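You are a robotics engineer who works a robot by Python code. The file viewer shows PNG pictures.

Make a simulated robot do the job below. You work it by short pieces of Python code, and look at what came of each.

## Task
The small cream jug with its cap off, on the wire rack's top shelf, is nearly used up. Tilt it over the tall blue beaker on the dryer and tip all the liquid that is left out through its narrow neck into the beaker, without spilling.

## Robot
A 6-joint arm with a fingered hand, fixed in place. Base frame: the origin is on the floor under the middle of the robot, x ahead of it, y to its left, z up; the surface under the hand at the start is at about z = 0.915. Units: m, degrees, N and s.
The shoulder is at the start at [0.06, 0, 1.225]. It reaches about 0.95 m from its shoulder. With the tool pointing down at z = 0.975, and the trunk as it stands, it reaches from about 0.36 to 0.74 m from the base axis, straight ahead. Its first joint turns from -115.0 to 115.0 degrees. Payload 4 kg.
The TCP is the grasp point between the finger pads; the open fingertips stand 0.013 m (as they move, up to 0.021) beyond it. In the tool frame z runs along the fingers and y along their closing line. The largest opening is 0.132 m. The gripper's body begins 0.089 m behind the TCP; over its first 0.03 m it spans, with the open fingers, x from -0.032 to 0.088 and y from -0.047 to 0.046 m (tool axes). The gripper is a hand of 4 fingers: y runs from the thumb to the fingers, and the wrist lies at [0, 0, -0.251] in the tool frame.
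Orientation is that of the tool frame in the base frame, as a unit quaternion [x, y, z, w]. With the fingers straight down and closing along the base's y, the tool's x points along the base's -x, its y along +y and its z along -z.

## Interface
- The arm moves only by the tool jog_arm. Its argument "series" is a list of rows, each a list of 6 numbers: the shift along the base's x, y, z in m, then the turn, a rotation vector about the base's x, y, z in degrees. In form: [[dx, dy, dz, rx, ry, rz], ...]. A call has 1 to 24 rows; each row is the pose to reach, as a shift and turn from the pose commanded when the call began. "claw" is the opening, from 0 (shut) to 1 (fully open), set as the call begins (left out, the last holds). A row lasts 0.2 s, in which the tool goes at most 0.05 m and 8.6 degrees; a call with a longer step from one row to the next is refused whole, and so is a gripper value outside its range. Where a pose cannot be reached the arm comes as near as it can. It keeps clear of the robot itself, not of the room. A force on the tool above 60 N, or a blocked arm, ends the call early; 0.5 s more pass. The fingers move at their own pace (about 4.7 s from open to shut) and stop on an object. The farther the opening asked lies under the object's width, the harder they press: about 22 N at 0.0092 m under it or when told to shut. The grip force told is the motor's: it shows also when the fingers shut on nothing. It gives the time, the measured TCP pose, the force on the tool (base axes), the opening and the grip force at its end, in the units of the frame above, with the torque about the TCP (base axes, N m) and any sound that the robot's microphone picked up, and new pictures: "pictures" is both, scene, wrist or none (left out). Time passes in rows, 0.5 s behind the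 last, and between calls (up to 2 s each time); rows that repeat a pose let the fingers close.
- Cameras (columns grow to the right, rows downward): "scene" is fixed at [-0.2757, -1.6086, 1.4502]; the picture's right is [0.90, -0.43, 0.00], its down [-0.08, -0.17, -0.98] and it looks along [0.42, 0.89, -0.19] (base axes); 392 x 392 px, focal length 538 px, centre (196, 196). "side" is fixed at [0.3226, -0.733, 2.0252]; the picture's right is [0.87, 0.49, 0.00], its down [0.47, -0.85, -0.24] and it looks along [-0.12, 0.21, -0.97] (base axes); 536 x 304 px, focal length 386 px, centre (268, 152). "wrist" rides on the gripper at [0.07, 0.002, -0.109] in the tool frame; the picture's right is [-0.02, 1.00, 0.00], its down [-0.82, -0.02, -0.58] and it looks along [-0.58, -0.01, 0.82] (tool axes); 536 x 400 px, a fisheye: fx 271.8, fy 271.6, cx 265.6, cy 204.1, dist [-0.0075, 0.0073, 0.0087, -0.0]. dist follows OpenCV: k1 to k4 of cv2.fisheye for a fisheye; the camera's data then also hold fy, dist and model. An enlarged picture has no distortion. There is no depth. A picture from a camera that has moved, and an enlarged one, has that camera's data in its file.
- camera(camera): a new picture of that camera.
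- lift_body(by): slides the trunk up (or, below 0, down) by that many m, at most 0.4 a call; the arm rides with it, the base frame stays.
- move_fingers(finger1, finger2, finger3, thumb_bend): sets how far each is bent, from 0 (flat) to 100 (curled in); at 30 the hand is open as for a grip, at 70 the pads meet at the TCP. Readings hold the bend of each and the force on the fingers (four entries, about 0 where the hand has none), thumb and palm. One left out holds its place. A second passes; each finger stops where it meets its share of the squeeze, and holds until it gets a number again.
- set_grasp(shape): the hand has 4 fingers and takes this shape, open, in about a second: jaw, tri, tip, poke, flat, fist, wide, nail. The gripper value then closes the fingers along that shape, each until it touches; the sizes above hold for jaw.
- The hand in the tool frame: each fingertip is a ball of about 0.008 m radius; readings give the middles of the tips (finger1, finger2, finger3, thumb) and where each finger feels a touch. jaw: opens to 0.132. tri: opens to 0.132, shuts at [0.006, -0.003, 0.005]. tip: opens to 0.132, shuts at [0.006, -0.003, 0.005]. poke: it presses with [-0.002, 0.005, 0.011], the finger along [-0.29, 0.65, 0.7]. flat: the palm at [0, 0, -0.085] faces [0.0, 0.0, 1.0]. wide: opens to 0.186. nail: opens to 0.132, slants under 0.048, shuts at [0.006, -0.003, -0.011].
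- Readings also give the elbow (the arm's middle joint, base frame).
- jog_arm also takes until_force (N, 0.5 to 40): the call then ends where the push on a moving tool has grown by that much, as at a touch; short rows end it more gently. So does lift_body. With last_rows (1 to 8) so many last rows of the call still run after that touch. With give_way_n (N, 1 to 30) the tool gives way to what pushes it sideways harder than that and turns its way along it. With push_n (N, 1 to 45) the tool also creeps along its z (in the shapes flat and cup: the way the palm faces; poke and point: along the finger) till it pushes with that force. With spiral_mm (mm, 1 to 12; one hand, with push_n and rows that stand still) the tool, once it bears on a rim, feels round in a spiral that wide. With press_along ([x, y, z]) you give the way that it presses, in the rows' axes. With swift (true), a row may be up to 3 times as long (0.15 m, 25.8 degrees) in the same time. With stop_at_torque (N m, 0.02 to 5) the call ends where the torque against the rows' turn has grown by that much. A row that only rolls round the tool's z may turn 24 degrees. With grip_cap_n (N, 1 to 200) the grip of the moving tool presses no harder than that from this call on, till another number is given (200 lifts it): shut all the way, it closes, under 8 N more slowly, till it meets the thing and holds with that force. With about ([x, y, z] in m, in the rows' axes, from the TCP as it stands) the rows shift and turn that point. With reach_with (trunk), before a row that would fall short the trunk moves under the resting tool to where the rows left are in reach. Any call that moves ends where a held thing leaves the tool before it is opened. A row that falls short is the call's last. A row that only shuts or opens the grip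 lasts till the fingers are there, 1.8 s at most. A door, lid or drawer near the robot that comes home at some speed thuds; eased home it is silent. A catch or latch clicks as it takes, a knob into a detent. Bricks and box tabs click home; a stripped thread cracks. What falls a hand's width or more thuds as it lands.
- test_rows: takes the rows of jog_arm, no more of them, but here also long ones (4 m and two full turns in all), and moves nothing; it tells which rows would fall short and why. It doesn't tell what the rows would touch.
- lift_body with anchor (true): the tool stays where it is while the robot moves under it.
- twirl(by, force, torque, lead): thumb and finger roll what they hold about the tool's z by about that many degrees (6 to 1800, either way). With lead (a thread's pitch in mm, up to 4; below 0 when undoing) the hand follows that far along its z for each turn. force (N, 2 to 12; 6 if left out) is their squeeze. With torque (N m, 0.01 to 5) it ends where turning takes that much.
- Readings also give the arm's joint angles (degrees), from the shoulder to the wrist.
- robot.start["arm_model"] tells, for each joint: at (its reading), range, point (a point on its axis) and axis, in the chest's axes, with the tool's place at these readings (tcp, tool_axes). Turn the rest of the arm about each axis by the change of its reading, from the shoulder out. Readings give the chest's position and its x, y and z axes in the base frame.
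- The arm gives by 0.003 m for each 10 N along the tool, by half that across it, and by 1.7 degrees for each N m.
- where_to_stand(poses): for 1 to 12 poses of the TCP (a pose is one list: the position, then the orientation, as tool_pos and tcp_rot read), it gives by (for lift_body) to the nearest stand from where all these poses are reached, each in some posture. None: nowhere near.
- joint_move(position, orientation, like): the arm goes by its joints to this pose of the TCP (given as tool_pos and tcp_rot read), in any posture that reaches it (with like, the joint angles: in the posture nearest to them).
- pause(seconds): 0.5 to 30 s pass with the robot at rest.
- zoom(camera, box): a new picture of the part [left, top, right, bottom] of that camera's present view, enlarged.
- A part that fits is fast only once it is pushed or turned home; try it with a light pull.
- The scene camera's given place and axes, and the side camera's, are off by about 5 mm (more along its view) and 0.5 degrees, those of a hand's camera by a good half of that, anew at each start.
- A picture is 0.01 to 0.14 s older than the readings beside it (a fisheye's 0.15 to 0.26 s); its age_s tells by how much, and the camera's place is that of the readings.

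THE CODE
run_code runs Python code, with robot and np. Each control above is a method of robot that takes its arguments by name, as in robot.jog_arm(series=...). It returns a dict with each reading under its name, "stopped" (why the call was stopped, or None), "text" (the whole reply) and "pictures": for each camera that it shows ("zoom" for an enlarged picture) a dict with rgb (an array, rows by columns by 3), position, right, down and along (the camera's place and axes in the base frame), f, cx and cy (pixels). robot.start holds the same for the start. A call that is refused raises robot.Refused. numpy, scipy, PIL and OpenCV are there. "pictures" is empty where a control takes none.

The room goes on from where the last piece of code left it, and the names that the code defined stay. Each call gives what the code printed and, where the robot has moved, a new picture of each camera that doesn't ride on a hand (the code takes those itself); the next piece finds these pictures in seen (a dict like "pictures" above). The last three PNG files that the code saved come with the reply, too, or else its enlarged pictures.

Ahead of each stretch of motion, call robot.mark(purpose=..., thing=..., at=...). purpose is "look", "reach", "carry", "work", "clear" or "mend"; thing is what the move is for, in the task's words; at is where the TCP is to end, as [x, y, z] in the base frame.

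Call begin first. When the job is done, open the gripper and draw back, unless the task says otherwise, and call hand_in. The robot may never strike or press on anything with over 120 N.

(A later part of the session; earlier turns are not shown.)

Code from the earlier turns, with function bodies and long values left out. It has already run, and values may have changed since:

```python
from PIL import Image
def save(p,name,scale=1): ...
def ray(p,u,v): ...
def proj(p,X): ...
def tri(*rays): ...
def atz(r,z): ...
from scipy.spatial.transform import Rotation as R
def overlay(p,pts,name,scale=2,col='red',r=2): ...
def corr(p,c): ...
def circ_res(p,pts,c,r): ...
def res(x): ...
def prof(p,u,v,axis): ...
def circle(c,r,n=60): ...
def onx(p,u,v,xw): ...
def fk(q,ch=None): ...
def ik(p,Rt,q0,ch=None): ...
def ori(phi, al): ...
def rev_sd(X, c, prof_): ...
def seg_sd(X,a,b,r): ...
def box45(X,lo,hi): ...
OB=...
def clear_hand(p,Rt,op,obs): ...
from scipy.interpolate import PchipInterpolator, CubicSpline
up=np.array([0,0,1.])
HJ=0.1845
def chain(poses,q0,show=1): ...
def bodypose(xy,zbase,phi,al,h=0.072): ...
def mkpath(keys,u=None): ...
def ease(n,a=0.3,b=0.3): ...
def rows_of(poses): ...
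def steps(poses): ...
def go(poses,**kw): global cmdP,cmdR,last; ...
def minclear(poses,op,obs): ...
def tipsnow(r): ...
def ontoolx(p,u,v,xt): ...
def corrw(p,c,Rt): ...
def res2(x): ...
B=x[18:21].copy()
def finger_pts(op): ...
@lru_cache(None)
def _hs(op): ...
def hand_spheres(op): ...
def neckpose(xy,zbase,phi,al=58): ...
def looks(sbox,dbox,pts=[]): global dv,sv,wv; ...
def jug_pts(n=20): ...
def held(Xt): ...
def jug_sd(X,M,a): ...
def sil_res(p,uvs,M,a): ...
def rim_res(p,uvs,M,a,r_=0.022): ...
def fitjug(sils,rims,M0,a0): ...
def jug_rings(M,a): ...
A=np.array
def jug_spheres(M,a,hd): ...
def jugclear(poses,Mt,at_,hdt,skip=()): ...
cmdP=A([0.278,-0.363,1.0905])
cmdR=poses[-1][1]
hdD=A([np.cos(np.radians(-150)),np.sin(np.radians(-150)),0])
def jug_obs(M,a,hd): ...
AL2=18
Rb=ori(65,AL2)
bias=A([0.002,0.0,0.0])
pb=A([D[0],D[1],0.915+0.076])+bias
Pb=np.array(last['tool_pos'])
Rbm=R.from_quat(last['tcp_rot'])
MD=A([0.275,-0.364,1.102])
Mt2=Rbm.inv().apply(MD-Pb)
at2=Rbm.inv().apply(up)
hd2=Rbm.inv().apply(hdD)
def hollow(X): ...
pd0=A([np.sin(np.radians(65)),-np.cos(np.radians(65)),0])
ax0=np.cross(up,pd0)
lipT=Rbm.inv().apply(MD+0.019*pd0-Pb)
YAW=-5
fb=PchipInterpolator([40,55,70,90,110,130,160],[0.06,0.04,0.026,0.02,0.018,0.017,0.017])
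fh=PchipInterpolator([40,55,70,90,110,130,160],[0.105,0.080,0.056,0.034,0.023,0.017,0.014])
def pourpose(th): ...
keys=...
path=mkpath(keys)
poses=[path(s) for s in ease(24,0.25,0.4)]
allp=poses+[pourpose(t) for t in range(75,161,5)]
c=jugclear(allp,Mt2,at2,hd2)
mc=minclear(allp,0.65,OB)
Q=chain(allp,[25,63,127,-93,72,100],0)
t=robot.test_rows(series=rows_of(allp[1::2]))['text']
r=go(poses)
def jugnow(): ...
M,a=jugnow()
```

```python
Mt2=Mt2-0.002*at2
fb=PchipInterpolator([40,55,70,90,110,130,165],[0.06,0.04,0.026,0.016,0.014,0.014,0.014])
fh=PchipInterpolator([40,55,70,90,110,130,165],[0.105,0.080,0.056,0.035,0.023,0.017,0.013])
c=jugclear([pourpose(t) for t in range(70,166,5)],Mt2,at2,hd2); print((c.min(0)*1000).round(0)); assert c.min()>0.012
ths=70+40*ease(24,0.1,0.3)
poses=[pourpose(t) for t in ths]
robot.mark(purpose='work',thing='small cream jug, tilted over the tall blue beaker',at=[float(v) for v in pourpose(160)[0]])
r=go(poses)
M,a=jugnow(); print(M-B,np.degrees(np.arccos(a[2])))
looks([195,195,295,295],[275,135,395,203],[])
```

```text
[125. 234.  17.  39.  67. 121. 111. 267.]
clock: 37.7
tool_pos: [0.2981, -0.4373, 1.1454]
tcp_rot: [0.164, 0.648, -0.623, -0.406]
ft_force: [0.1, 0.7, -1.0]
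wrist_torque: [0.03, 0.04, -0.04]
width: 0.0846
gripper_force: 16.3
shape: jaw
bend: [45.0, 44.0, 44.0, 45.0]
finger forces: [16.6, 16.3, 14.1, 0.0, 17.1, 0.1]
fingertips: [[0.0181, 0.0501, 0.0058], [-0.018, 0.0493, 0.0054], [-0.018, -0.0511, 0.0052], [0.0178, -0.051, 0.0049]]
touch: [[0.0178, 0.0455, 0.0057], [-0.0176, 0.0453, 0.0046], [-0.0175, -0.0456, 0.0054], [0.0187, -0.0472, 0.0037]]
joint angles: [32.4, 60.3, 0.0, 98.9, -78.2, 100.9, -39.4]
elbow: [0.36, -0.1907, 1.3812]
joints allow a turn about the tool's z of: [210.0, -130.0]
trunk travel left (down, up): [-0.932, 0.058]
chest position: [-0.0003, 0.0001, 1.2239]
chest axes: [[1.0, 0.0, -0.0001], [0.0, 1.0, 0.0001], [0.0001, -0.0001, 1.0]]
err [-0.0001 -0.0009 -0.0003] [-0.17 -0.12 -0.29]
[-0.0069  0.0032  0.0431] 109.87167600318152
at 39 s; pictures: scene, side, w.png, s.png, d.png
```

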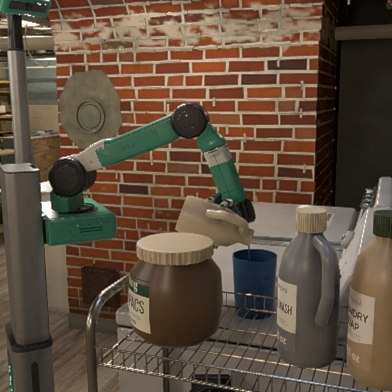

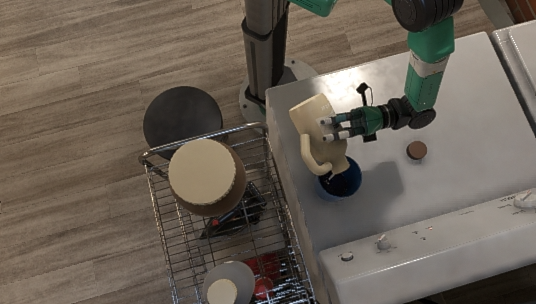

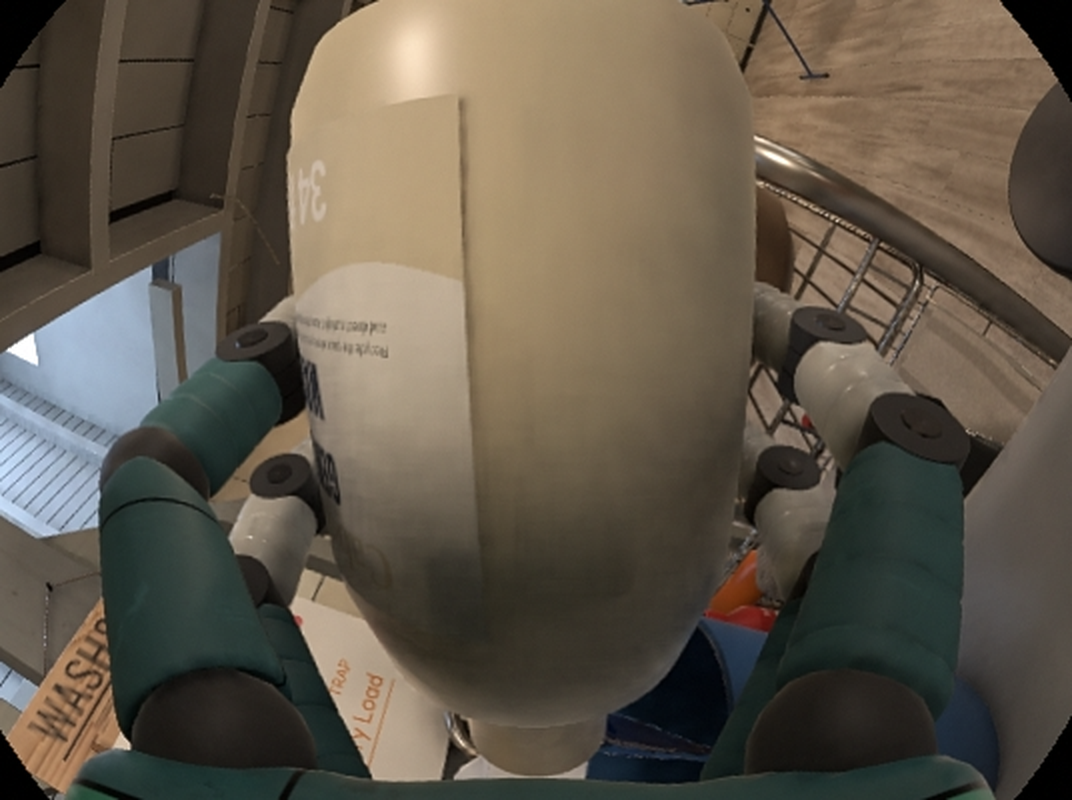

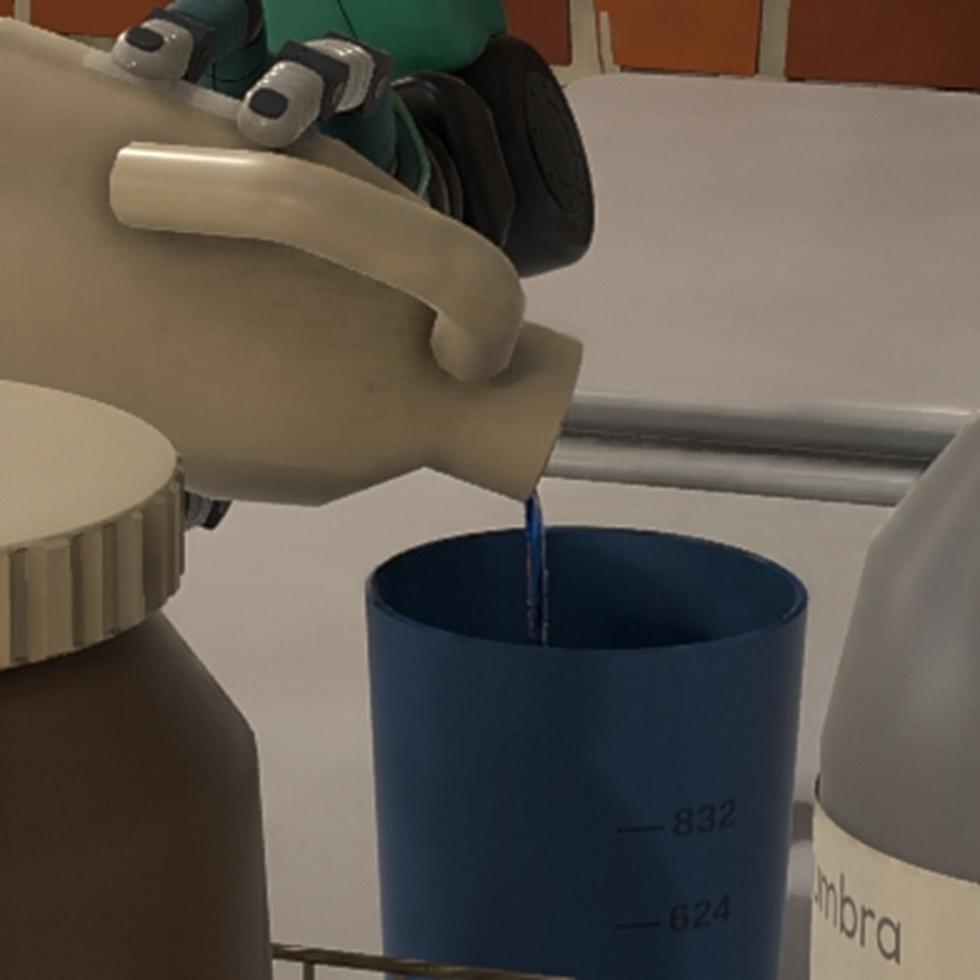

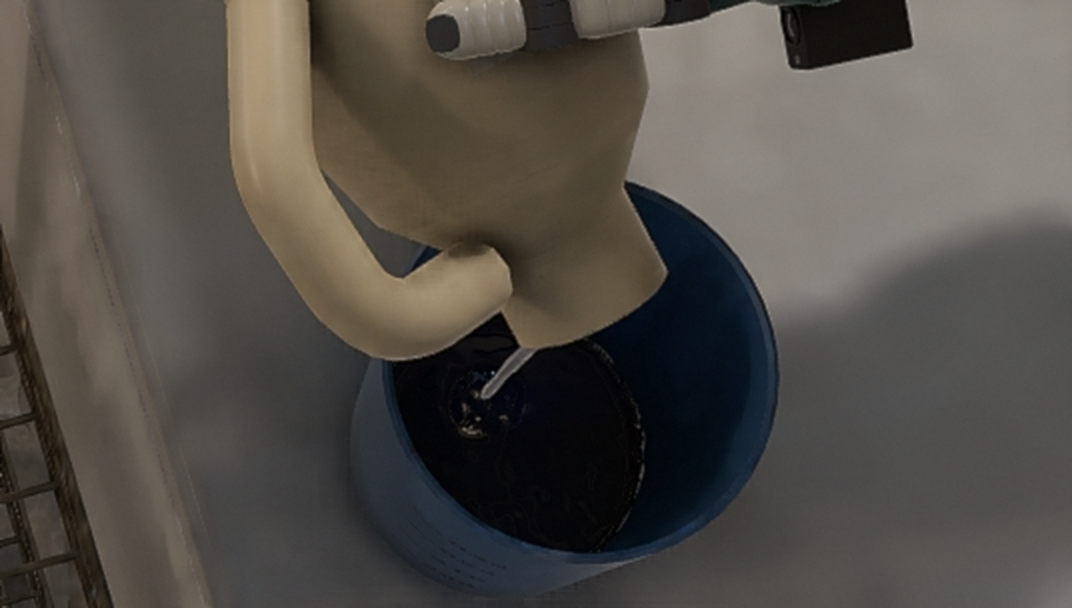

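```python
poses=[pourpose(t) for t in 110+50*ease(20,0.2,0.3)]
r=go(poses)
M,a=jugnow(); print(M-B,np.degrees(np.arccos(a[2])))
sa=robot.zoom(camera='scene',box=[205,195,305,295])['pictures']['zoom']
r=robot.pause(seconds=3); print(r['text']); last=r
looks([205,195,305,295],[275,135,395,203],[])
save(sa,'sa.png',2)
```

```text
clock: 44.9
tool_pos: [0.3635, -0.4763, 1.193]
tcp_rot: [0.167, -0.57, 0.486, 0.641]
ft_force: [0.0, 0.0, -0.4]
wrist_torque: [0.02, 0.03, 0.01]
width: 0.0845
gripper_force: 15.7
shape: jaw
bend: [45.0, 44.0, 44.0, 45.0]
finger forces: [16.2, 16.0, 14.5, 0.0, 17.4, 0.0]
fingertips: [[0.0181, 0.0501, 0.0058], [-0.018, 0.0493, 0.0054], [-0.018, -0.0511, 0.0052], [0.0178, -0.051, 0.0049]]
touch: [[0.0181, 0.0442, 0.0067], [-0.0182, 0.0448, 0.0046], [-0.0179, -0.0458, 0.0044], [0.0184, -0.0474, 0.0025]]
joint angles: [32.4, 62.7, 0.0, 91.1, -94.1, 107.2, -96.5]
elbow: [0.368, -0.1933, 1.3724]
joints allow a turn about the tool's z of: [260.0, -70.0]
trunk travel left (down, up): [-0.932, 0.058]
chest position: [-0.0004, 0.0001, 1.2239]
chest axes: [[1.0, 0.0, 0.0], [0.0, 1.0, 0.0001], [0.0, -0.0001, 1.0]]
err [-0.0024 -0.0008  0.0007] [-0.13  0.22 -0.19]
[ 0.0014 -0.0028  0.0236] 160.18077039087
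clock: 48.0
tool_pos: [0.3635, -0.4763, 1.1926]
tcp_rot: [0.167, -0.57, 0.486, 0.641]
ft_force: [0.0, -0.5, -0.6]
mean force: [0.11, -0.09, -1.03]
wrist_torque: [0.05, 0.0, 0.0]
width: 0.0845
gripper_force: 16.5
shape: jaw
bend: [45.0, 44.0, 44.0, 45.0]
finger forces: [16.2, 16.0, 14.4, 0.0, 17.4, 0.0]
fingertips: [[0.0181, 0.0501, 0.0058], [-0.018, 0.0493, 0.0054], [-0.018, -0.0511, 0.0052], [0.0178, -0.051, 0.0049]]
touch: [[0.0181, 0.0445, 0.0059], [-0.0184, 0.0451, 0.0046], [-0.0179, -0.0469, 0.0049], [0.0179, -0.0471, 0.0032]]
joint angles: [32.4, 62.8, 0.0, 91.1, -94.1, 107.2, -96.4]
elbow: [0.3698, -0.1927, 1.3689]
trunk travel left (down, up): [-0.932, 0.058]
chest position: [-0.0003, 0.0001, 1.2239]
chest axes: [[1.0, 0.0, -0.0001], [0.0, 1.0, 0.0001], [0.0001, -0.0001, 1.0]]
at 49 s; pictures: scene, side, s.png, d.png, sa.png
```

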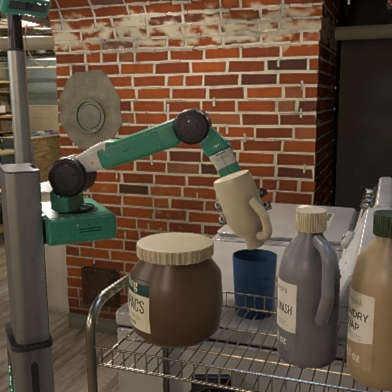

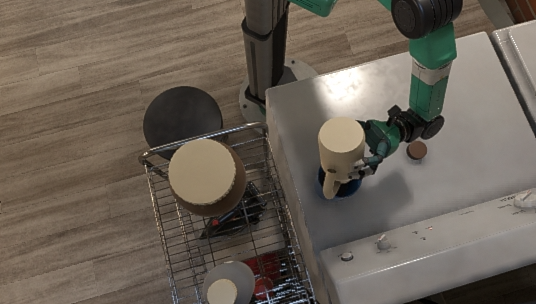

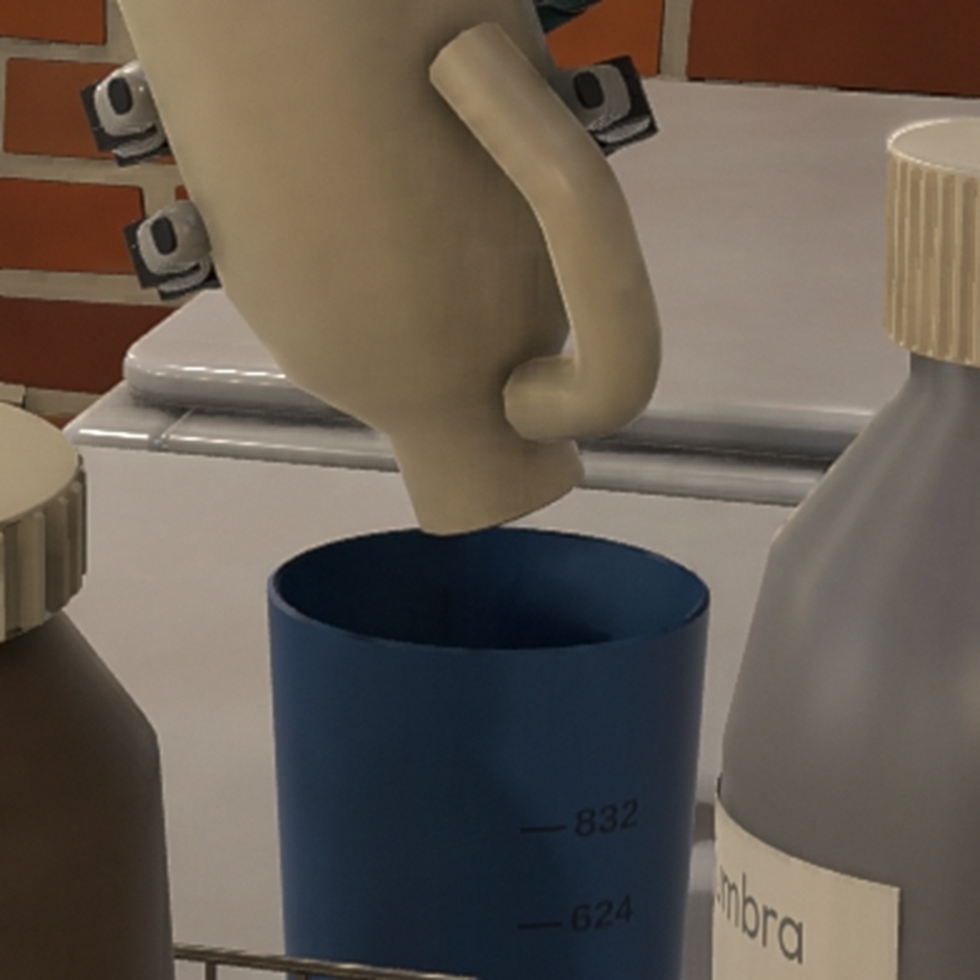

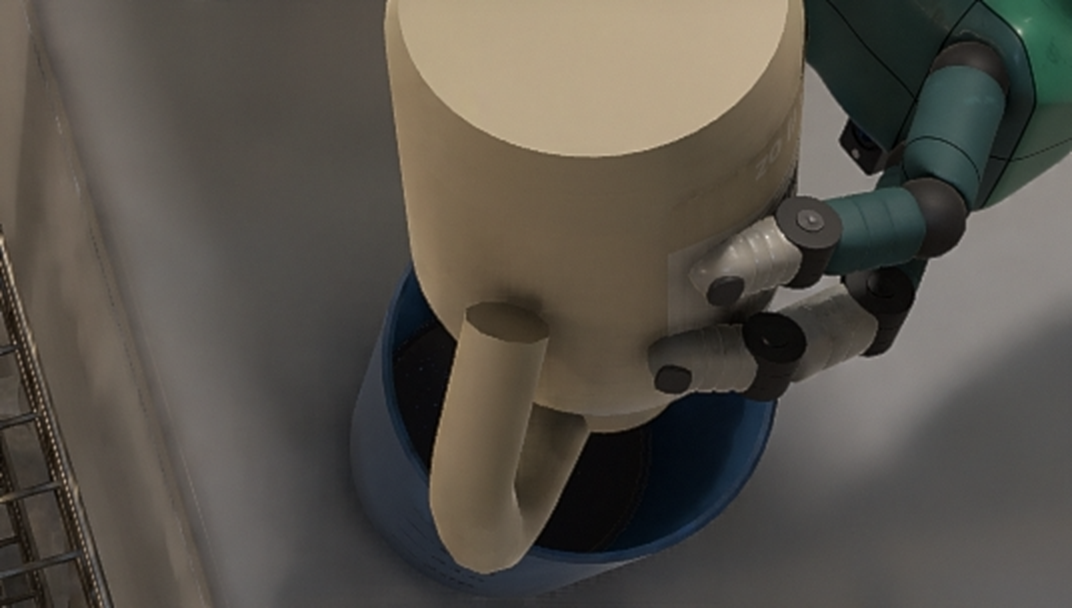

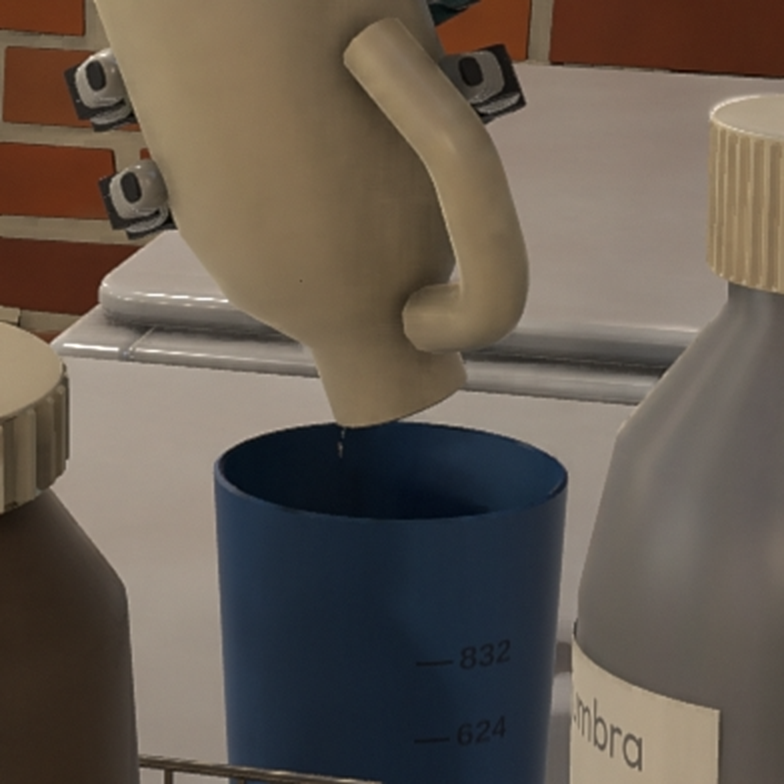

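```python
ims=[]
for i in range(6):
    last=robot.pause(seconds=0.6)
    ims.append(np.asarray(robot.zoom(camera='scene',box=[236,238,272,274])['pictures']['zoom']['rgb']))
    print(last['clock'],last['mean force'])
Image.fromarray(np.vstack([np.hstack(ims[:3]),np.hstack(ims[3:])]).astype(np.uint8)).save('drip.png')
```

```text
51.4 [-0.1, -0.14, -0.8]
52.0 [0.18, -0.18, -1.34]
52.6 [-0.18, -0.09, -1.03]
53.2 [-0.28, -0.09, -1.46]
53.8 [-0.25, -0.17, -1.3]
54.4 [-0.05, 0.31, -1.35]
at 54 s; pictures: scene, side, drip.png
```

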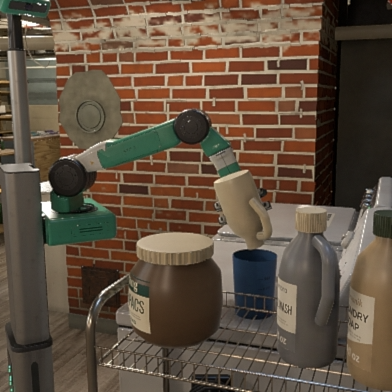

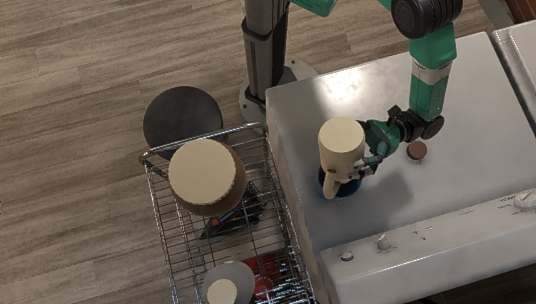

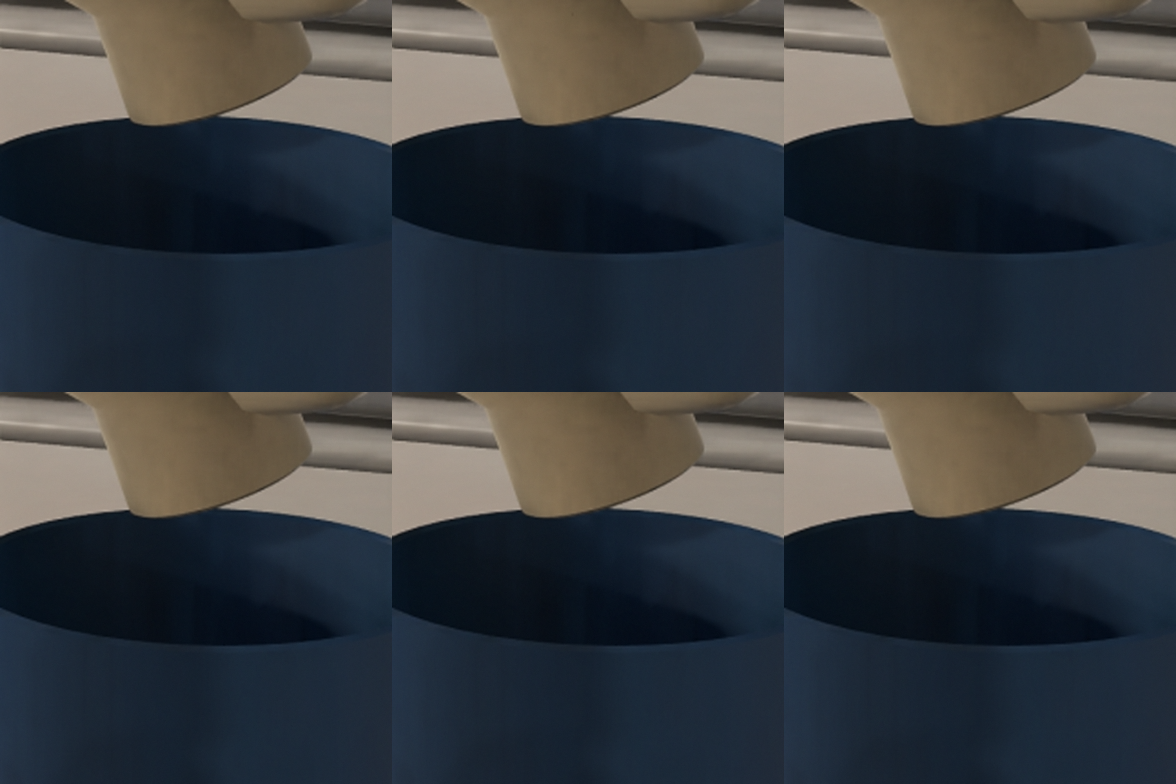

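```python
Rb2=ori(70,AL2)
tk=[160,145,130,110,90,70,55,40]
keys=[pourpose(t) for t in tk]+[(pb+[-0.002,-0.03,0.072],R.from_rotvec(ax0*np.radians(17))*Rb),(pb+[0,0,0.014],Rb2)]
path=mkpath(keys,[160-t for t in tk]+[143,163]); poses=[path(s) for s in ease(24,0.1,0.2)]
c=jugclear(poses,Mt2,at2,hd2); print(dict(zip(OB,(c.min(0)*1000).round(0))))
mc=minclear(poses,0.65,OB); print(steps(poses),mc)
assert c.min()>0.011 and min(v[0] for v in mc.values())>0.014 and steps(poses)[1]<8.6
robot.mark(purpose='carry',thing='small cream jug',at=[float(v) for v in pb])
r=go(poses)
if not r['stopped']:
    r=go([(pb+[0,0,dz],Rb2) for dz in (0.009,0.005,0.002,0.0005,-0.0005)])
M,a=jugnow(); print(M,a)
looks([170,220,320,370],[245,85,455,204],[])
```

```text
{'jar': np.float64(122.0), 'grey': np.float64(236.0), 'beaker': np.float64(17.0), 'hoop': np.float64(20.0), 'rail': np.float64(55.0), 'dryer': np.float64(16.0), 'console': np.float64(119.0), 'cap': np.float64(228.0)}
(np.float64(0.02), np.float64(8.43)) {'beaker': (0.0201, 'f-11_1', 14), 'dryer': (0.0349, 'cam', 23)}
clock: 59.4
tool_pos: [0.2784, -0.366, 1.0029]
tcp_rot: [0.663, 0.466, -0.481, 0.334]
ft_force: [-0.2, 0.0, -0.7]
wrist_torque: [0.01, -0.01, 0.01]
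width: 0.0845
gripper_force: 16.2
shape: jaw
bend: [45.0, 44.0, 44.0, 45.0]
finger forces: [16.0, 15.9, 14.6, 0.1, 17.3, 0.1]
fingertips: [[0.0181, 0.0501, 0.0058], [-0.018, 0.0493, 0.0054], [-0.018, -0.0511, 0.0052], [0.0178, -0.051, 0.0049]]
touch: [[0.0178, 0.0454, 0.0057], [-0.0179, 0.0448, 0.0055], [-0.018, -0.0457, 0.005], [0.0181, -0.0468, 0.0027]]
joint angles: [25.4, 60.7, 0.0, 131.5, -99.2, 73.3, 102.5]
elbow: [0.3834, -0.1515, 1.3851]
joints allow a turn about the tool's z of: [70.0, -270.0]
trunk travel left (down, up): [-0.932, 0.058]
chest position: [-0.0003, 0.0001, 1.2239]
chest axes: [[1.0, 0.0, -0.0001], [0.0, 1.0, 0.0001], [0.0001, -0.0001, 1.0]]
err [ 0.0014 -0.0005 -0.0021] [ 0.38  0.19 -0.02]
clock: 60.6
tool_pos: [0.2748, -0.3656, 0.9906]
tcp_rot: [0.664, 0.465, -0.479, 0.337]
ft_force: [0.5, -0.3, -0.3]
wrist_torque: [0.05, -0.02, -0.01]
width: 0.0845
gripper_force: 16.4
shape: jaw
bend: [45.0, 44.0, 44.0, 45.0]
finger forces: [16.3, 15.8, 14.8, 0.0, 17.3, 0.0]
fingertips: [[0.0181, 0.0501, 0.0058], [-0.018, 0.0493, 0.0054], [-0.018, -0.0511, 0.0052], [0.0178, -0.051, 0.0049]]
touch: [[0.0178, 0.0452, 0.0063], [-0.0181, 0.0447, 0.0052], [-0.0178, -0.0464, 0.0053], [0.0178, -0.047, 0.0034]]
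joint angles: [25.3, 62.9, 0.0, 131.0, -99.6, 73.5, 104.5]
elbow: [0.3904, -0.1557, 1.3727]
joints allow a turn about the tool's z of: [60.0, -270.0]
trunk travel left (down, up): [-0.932, 0.058]
chest position: [-0.0004, 0.0001, 1.2239]
chest axes: [[1.0, 0.0, 0.0], [0.0, 1.0, 0.0001], [0.0, -0.0001, 1.0]]
err [-0.0022 -0.0001  0.0001] [ 0.25 -0.22  0.09]
[ 0.2739 -0.3647  1.1013] [-0.0022 -0.003   1.    ]
at 61 s; pictures: scene, side, w.png, s.png, d.png
```

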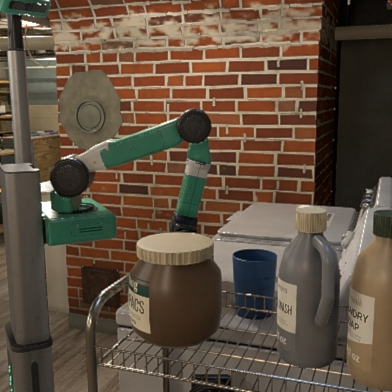

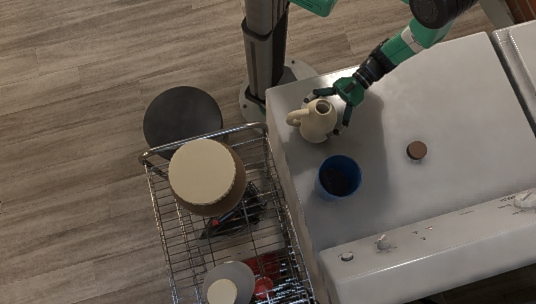

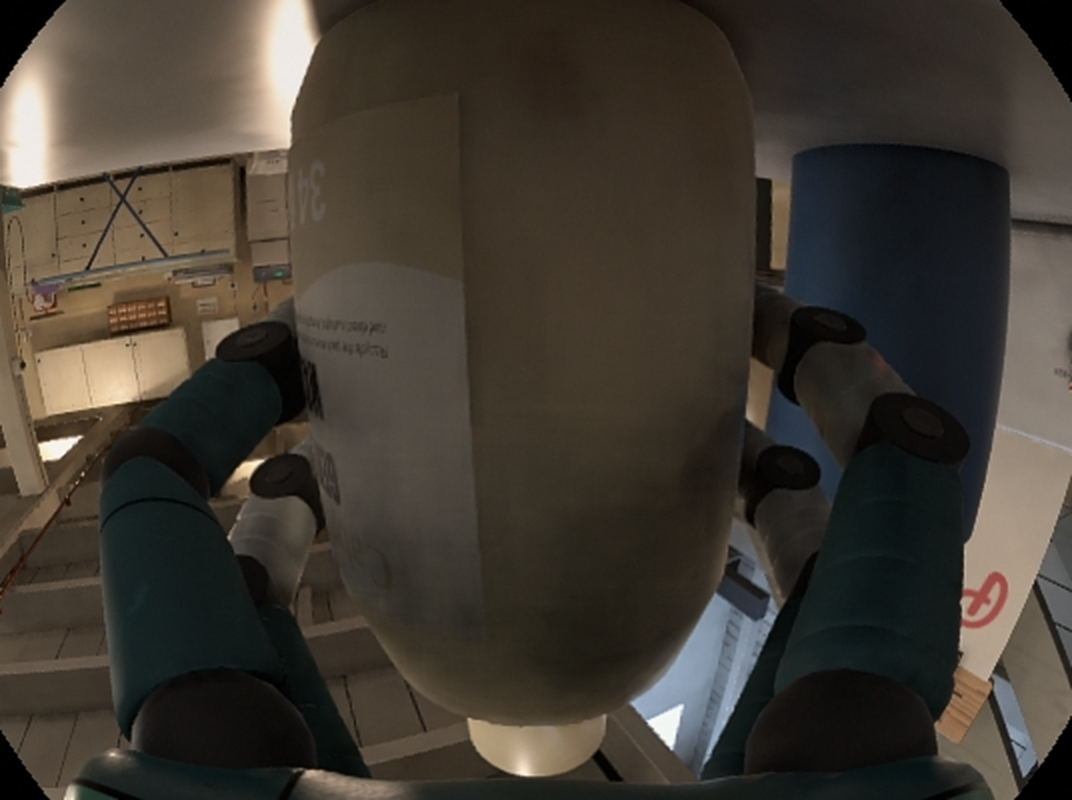

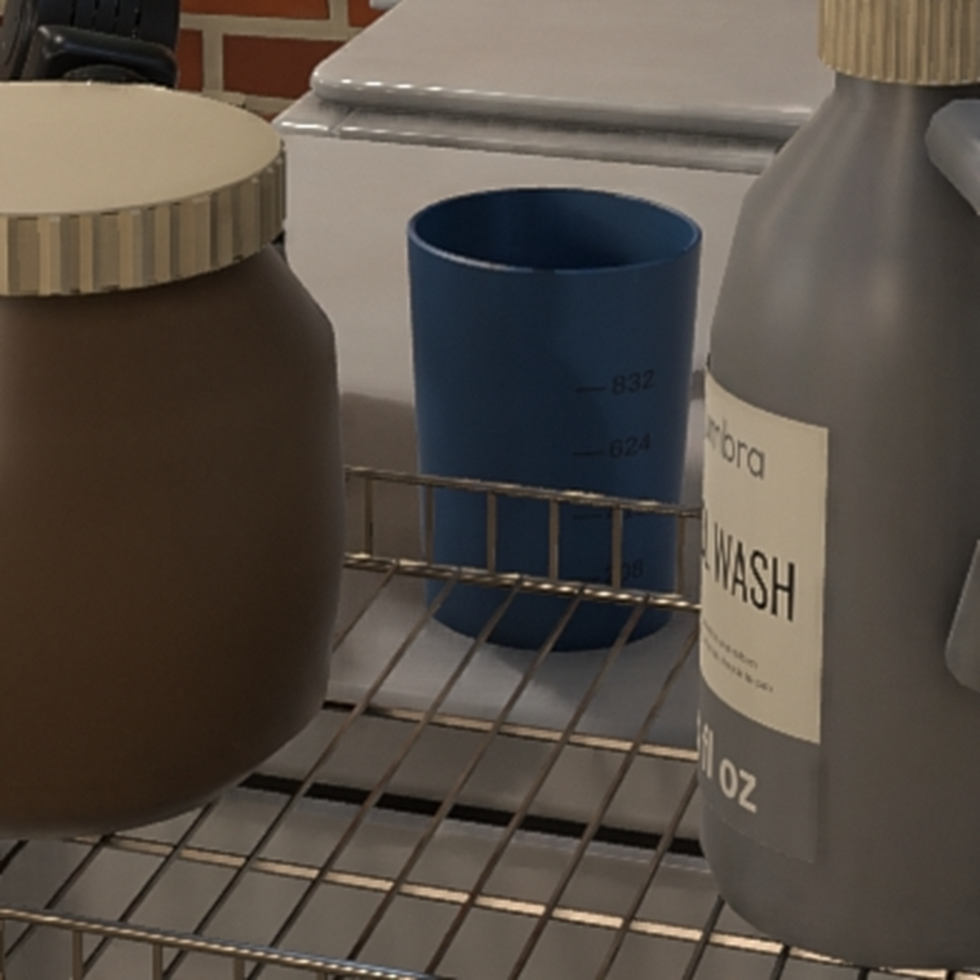

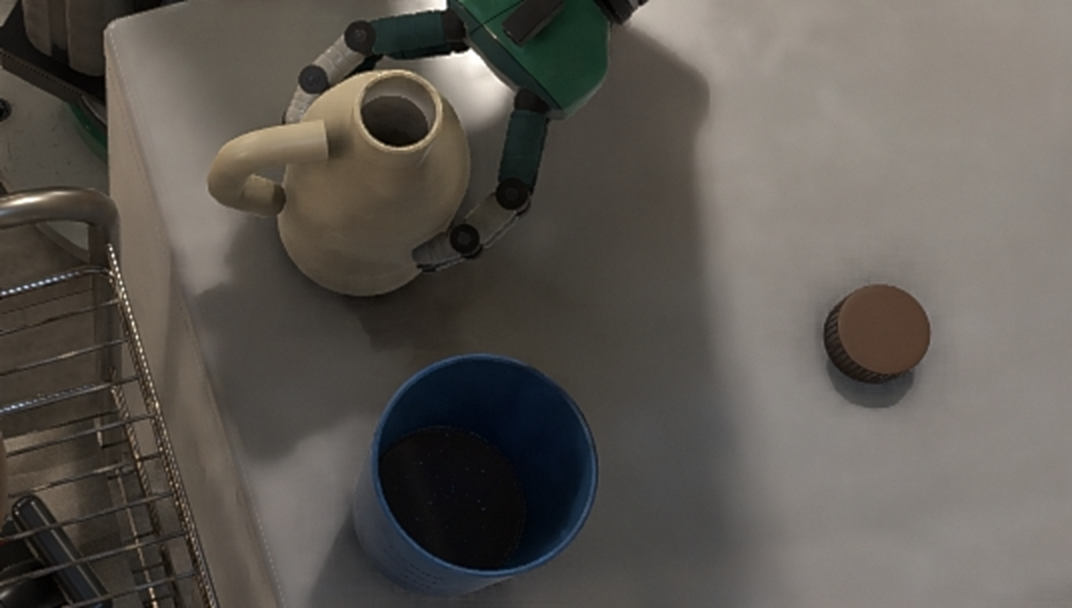

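```python
MD=A([0.274,-0.3645,1.1015]); hdD=A([np.cos(np.radians(-145)),np.sin(np.radians(-145)),0])
pn,Rn=neckpose(MD,MD[2]-HJ,58,58); pn=pn+bias
far=-A([np.cos(np.radians(66)),np.sin(np.radians(66)),0])
pmid=pb+[0,0,0.085]-0.02*far
keys=[(cmdP,cmdR),(cmdP+[0,0,-0.001],cmdR),(cmdP+[0,0,-0.001]-0.001*far,cmdR),(pb+[0,0,0.014]-0.018*far,ori(69,21)),(pb+[0,0,0.056]-0.028*far,ori(65,34)),(pmid,ori(61,47))]
path=mkpath(keys,[0,1,5,9,12.5,16]); poses=[path(s) for s in np.arange(1,17)/16]
ops=np.minimum(0.92,0.64+np.arange(1,17)*0.2/4.7)
cl=[min(v[0] for v in clear_hand(p-bias,Rt,ops[i],{**OB,**jug_obs(MD,up,hdD)}).values()) for i,(p,Rt) in enumerate(poses)]
print(cl,steps(poses)); assert min(cl[5:])>0.007
robot.mark(purpose='reach',thing='small cream jug',at=[float(v) for v in pn])
r=go(poses,claw=0.92)
looks([150,195,230,275],[265,80,385,148],np.vstack([jug_rings(MD,up),tipsnow(r)]))
```

```text
[-0.0044, -0.0011, 0.0015, 0.0041, 0.0068, 0.0099, 0.0108, 0.0107, 0.0108, 0.0112, 0.0148, 0.019, 0.0206, 0.0235, 0.0252, 0.0261] (np.float64(0.014), np.float64(4.66))
clock: 64.8
tool_pos: [0.2839, -0.3456, 1.0757]
tcp_rot: [0.802, 0.473, -0.315, 0.184]
ft_force: [1.0, 0.1, 0.6]
wrist_torque: [0.01, -0.01, 0.02]
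width: 0.1221
gripper_force: 0.0
shape: jaw
bend: [33.0, 33.0, 33.0, 33.0]
finger forces: [0.1, 0.1, 0.0, 0.0, 0.1, 0.1]
fingertips: [[0.0181, 0.0676, 0.0053], [-0.0185, 0.0694, 0.0056], [-0.018, -0.0694, 0.0061], [0.0178, -0.0691, 0.0048]]
joint angles: [32.6, 32.3, 0.0, 130.3, -75.1, 44.6, 64.5]
elbow: [0.262, -0.1287, 1.5355]
joints allow a turn about the tool's z of: [100.0, -230.0]
trunk travel left (down, up): [-0.932, 0.058]
chest position: [-0.0001, 0.0003, 1.2239]
chest axes: [[1.0, 0.0, -0.0003], [0.0, 1.0, -0.0001], [0.0003, 0.0001, 1.0]]
err [-0.0012  0.0016 -0.0003] [ 0.26  0.04 -0.  ]
at 65 s; pictures: scene, side, w.png, s.png, d.png
```

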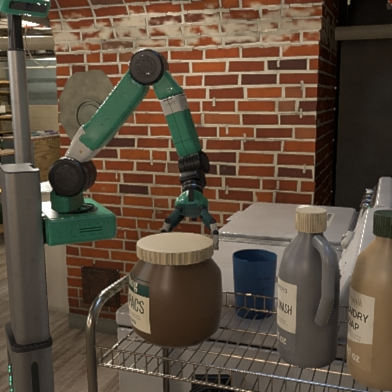

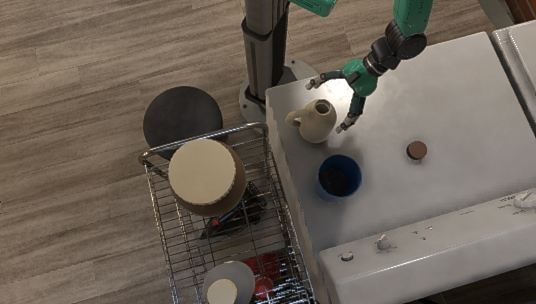

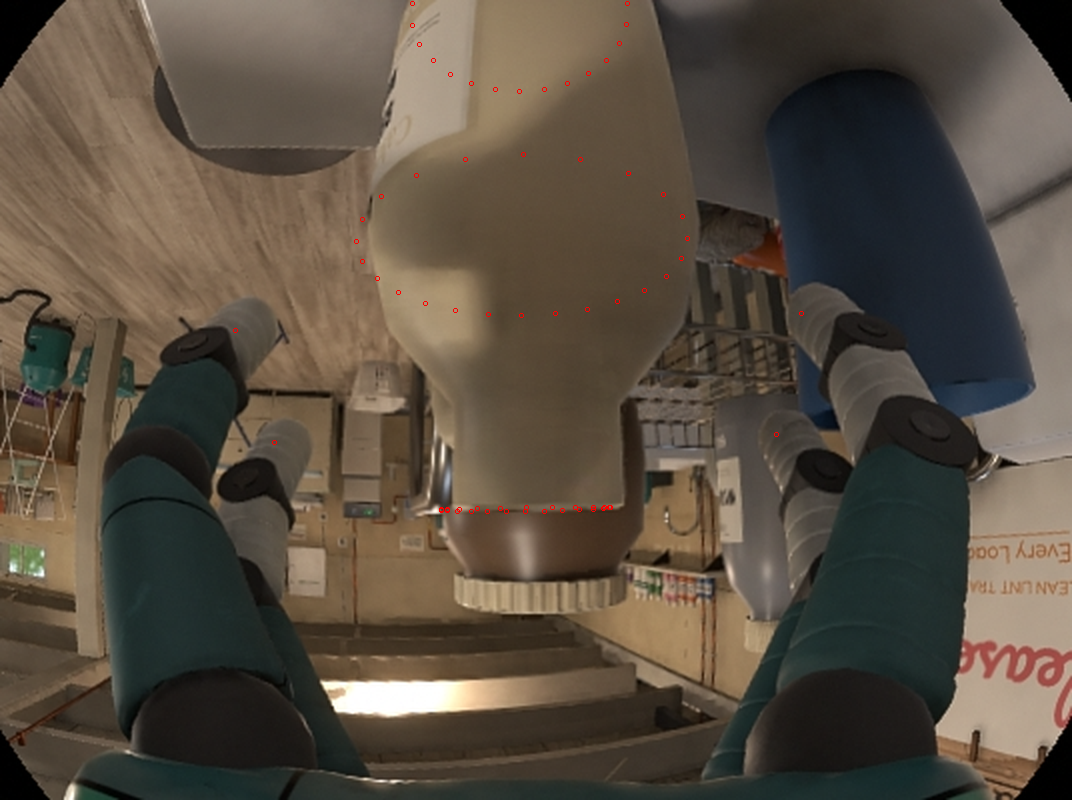

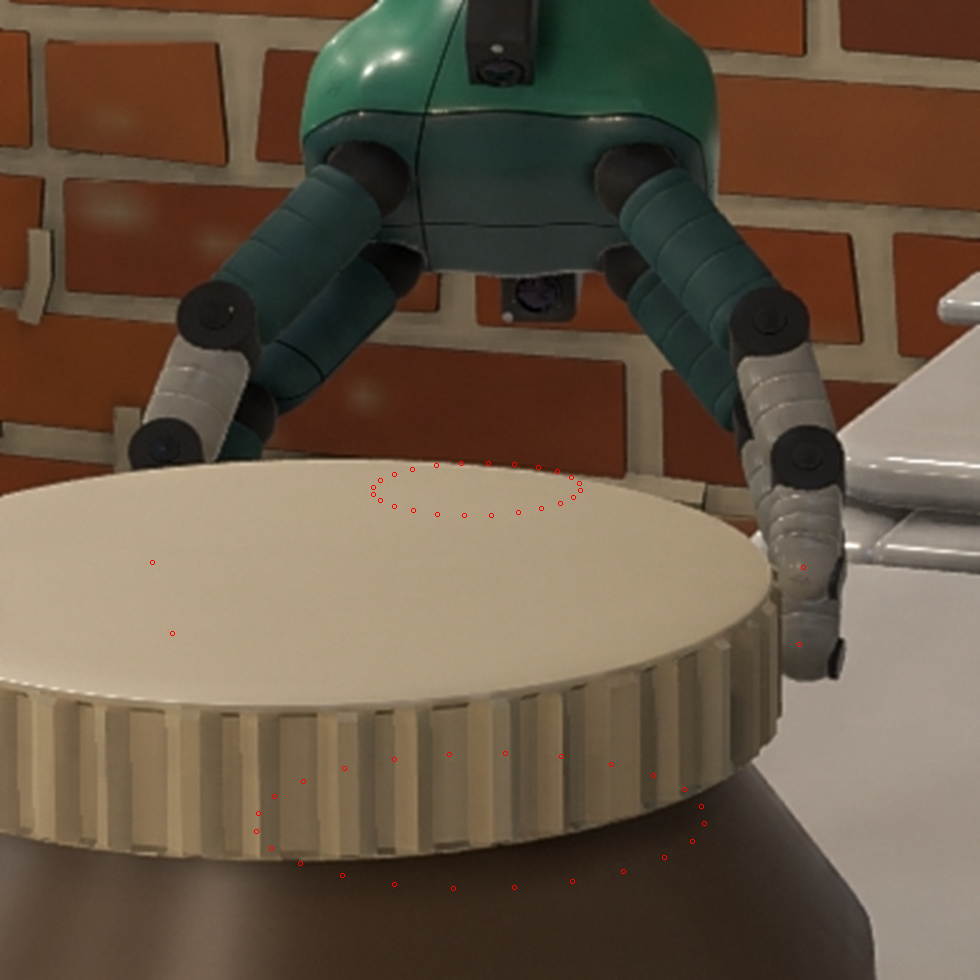

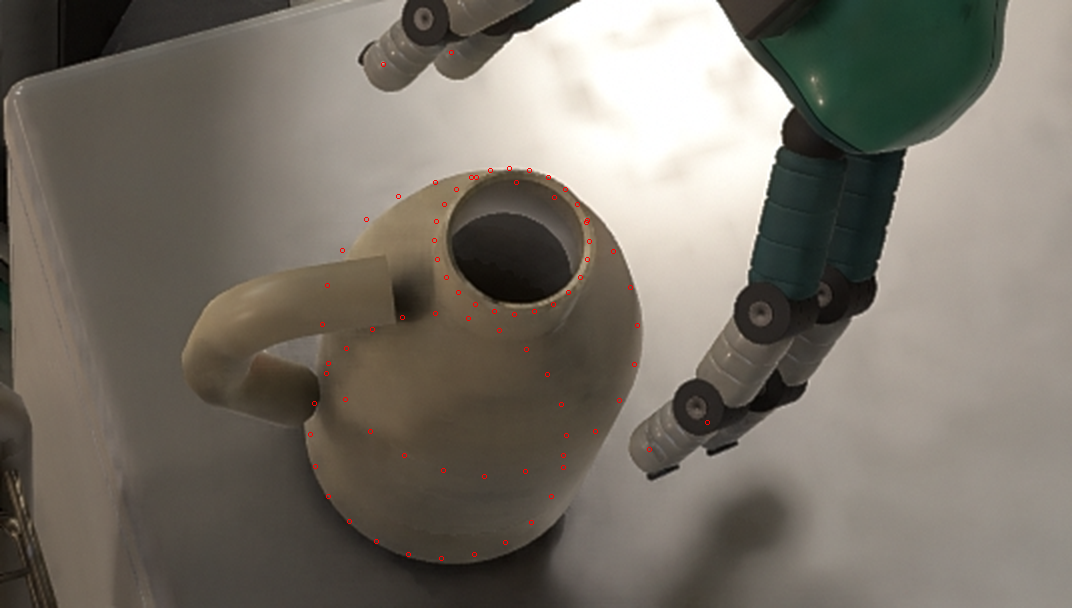

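```python
MD=A([0.2757,-0.365,1.101])
pn,Rn=neckpose(MD,MD[2]-HJ,58,58); pn=pn+A([0.0015,0,-0.0003])
path=mkpath([(cmdP,cmdR),(pn+[0.003,0.006,0.001],ori(58.5,56)),(pn,Rn)]); poses=[path(s) for s in ease(10,0.2,0.5)]
ops=np.maximum(0.42,0.92-(np.arange(1,11)*0.2+0.3)/4.7)
cl=[min(v[0] for v in clear_hand(p-bias,Rt,ops[i],{**OB,**jug_obs(MD,up,hdD)}).values()) for i,(p,Rt) in enumerate(poses)]
print(cl); assert min(cl)>0.003
robot.mark(purpose='reach',thing='small cream jug',at=[float(v) for v in pn])
r=go(poses,claw=0.42)
tc=tipsnow(r).mean(0)-MD; print('tips centre - mouth',tc)
if not r['stopped'] and np.linalg.norm(tc-[0,0,-0.0148])<0.003:
    r=go([(pn,Rn)],claw=0.0,grip_cap_n=9)
looks([150,195,230,275],[265,80,385,148],np.vstack([jug_rings(MD,up),tipsnow(r)]))
```

```text
[0.0187, 0.0177, 0.0176, 0.0176, 0.0164, 0.0149, 0.0129, 0.0103, 0.0074, 0.0054]
clock: 67.1
tool_pos: [0.2781, -0.3624, 1.089]
tcp_rot: [0.84, 0.468, -0.241, 0.133]
ft_force: [0.5, 0.0, -0.7]
wrist_torque: [-0.05, -0.02, -0.05]
width: 0.0551
gripper_force: 0.0
shape: jaw
bend: [54.0, 53.0, 53.0, 53.0]
finger forces: [0.1, 0.0, 0.0, 0.0, 0.0, 0.1]
fingertips: [[0.0184, 0.0351, 0.0052], [-0.0181, 0.0364, 0.0046], [-0.0186, -0.0353, 0.0051], [0.0181, -0.0351, 0.0051]]
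joint angles: [40.9, 27.5, 0.0, 125.7, -59.4, 37.4, 42.6]
elbow: [0.2224, -0.1408, 1.5562]
joints allow a turn about the tool's z of: [130.0, -210.0]
trunk travel left (down, up): [-0.932, 0.058]
chest position: [-0.0004, 0.0002, 1.2239]
chest axes: [[1.0, 0.0, 0.0], [0.0, 1.0, 0.0], [0.0, 0.0, 1.0]]
err [-0.0005  0.0004 -0.0014] [0.11 0.08 0.21]
tips centre - mouth [ 0.0012  0.0002 -0.0162]
clock: 69.1
tool_pos: [0.2781, -0.3619, 1.0894]
tcp_rot: [0.84, 0.468, -0.239, 0.133]
ft_force: [-0.4, 0.4, 2.1]
mean force: [0.11, 0.42, 0.66]
wrist_torque: [0.06, -0.19, 0.04]
width: 0.0296
gripper_force: 7.9
shape: jaw
bend: [60.0, 61.0, 61.0, 62.0]
finger forces: [7.3, 5.3, 5.1, 0.0, 6.4, 0.1]
fingertips: [[0.0176, 0.0243, 0.0046], [-0.0181, 0.0231, 0.0055], [-0.0181, -0.0225, 0.0048], [0.0197, -0.0204, 0.0049]]
touch: [[0.0191, 0.0239, 0.0135], [-0.0154, 0.0186, 0.0038], [-0.0149, -0.0194, 0.0027], [0.016, -0.0166, 0.0074]]
joint angles: [41.0, 27.3, 0.0, 125.8, -59.2, 37.1, 42.4]
elbow: [0.2232, -0.1407, 1.5526]
joints allow a turn about the tool's z of: [130.0, -210.0]
trunk travel left (down, up): [-0.932, 0.058]
chest position: [-0.0005, 0.0004, 1.2239]
chest axes: [[1.0, 0.0, 0.0], [0.0, 1.0, -0.0001], [0.0, 0.0001, 1.0]]
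err [-0.0005  0.0009 -0.001 ] [ 0.22 -0.12  0.24]
at 69 s; pictures: scene, side, w.png, s.png, d.png
```

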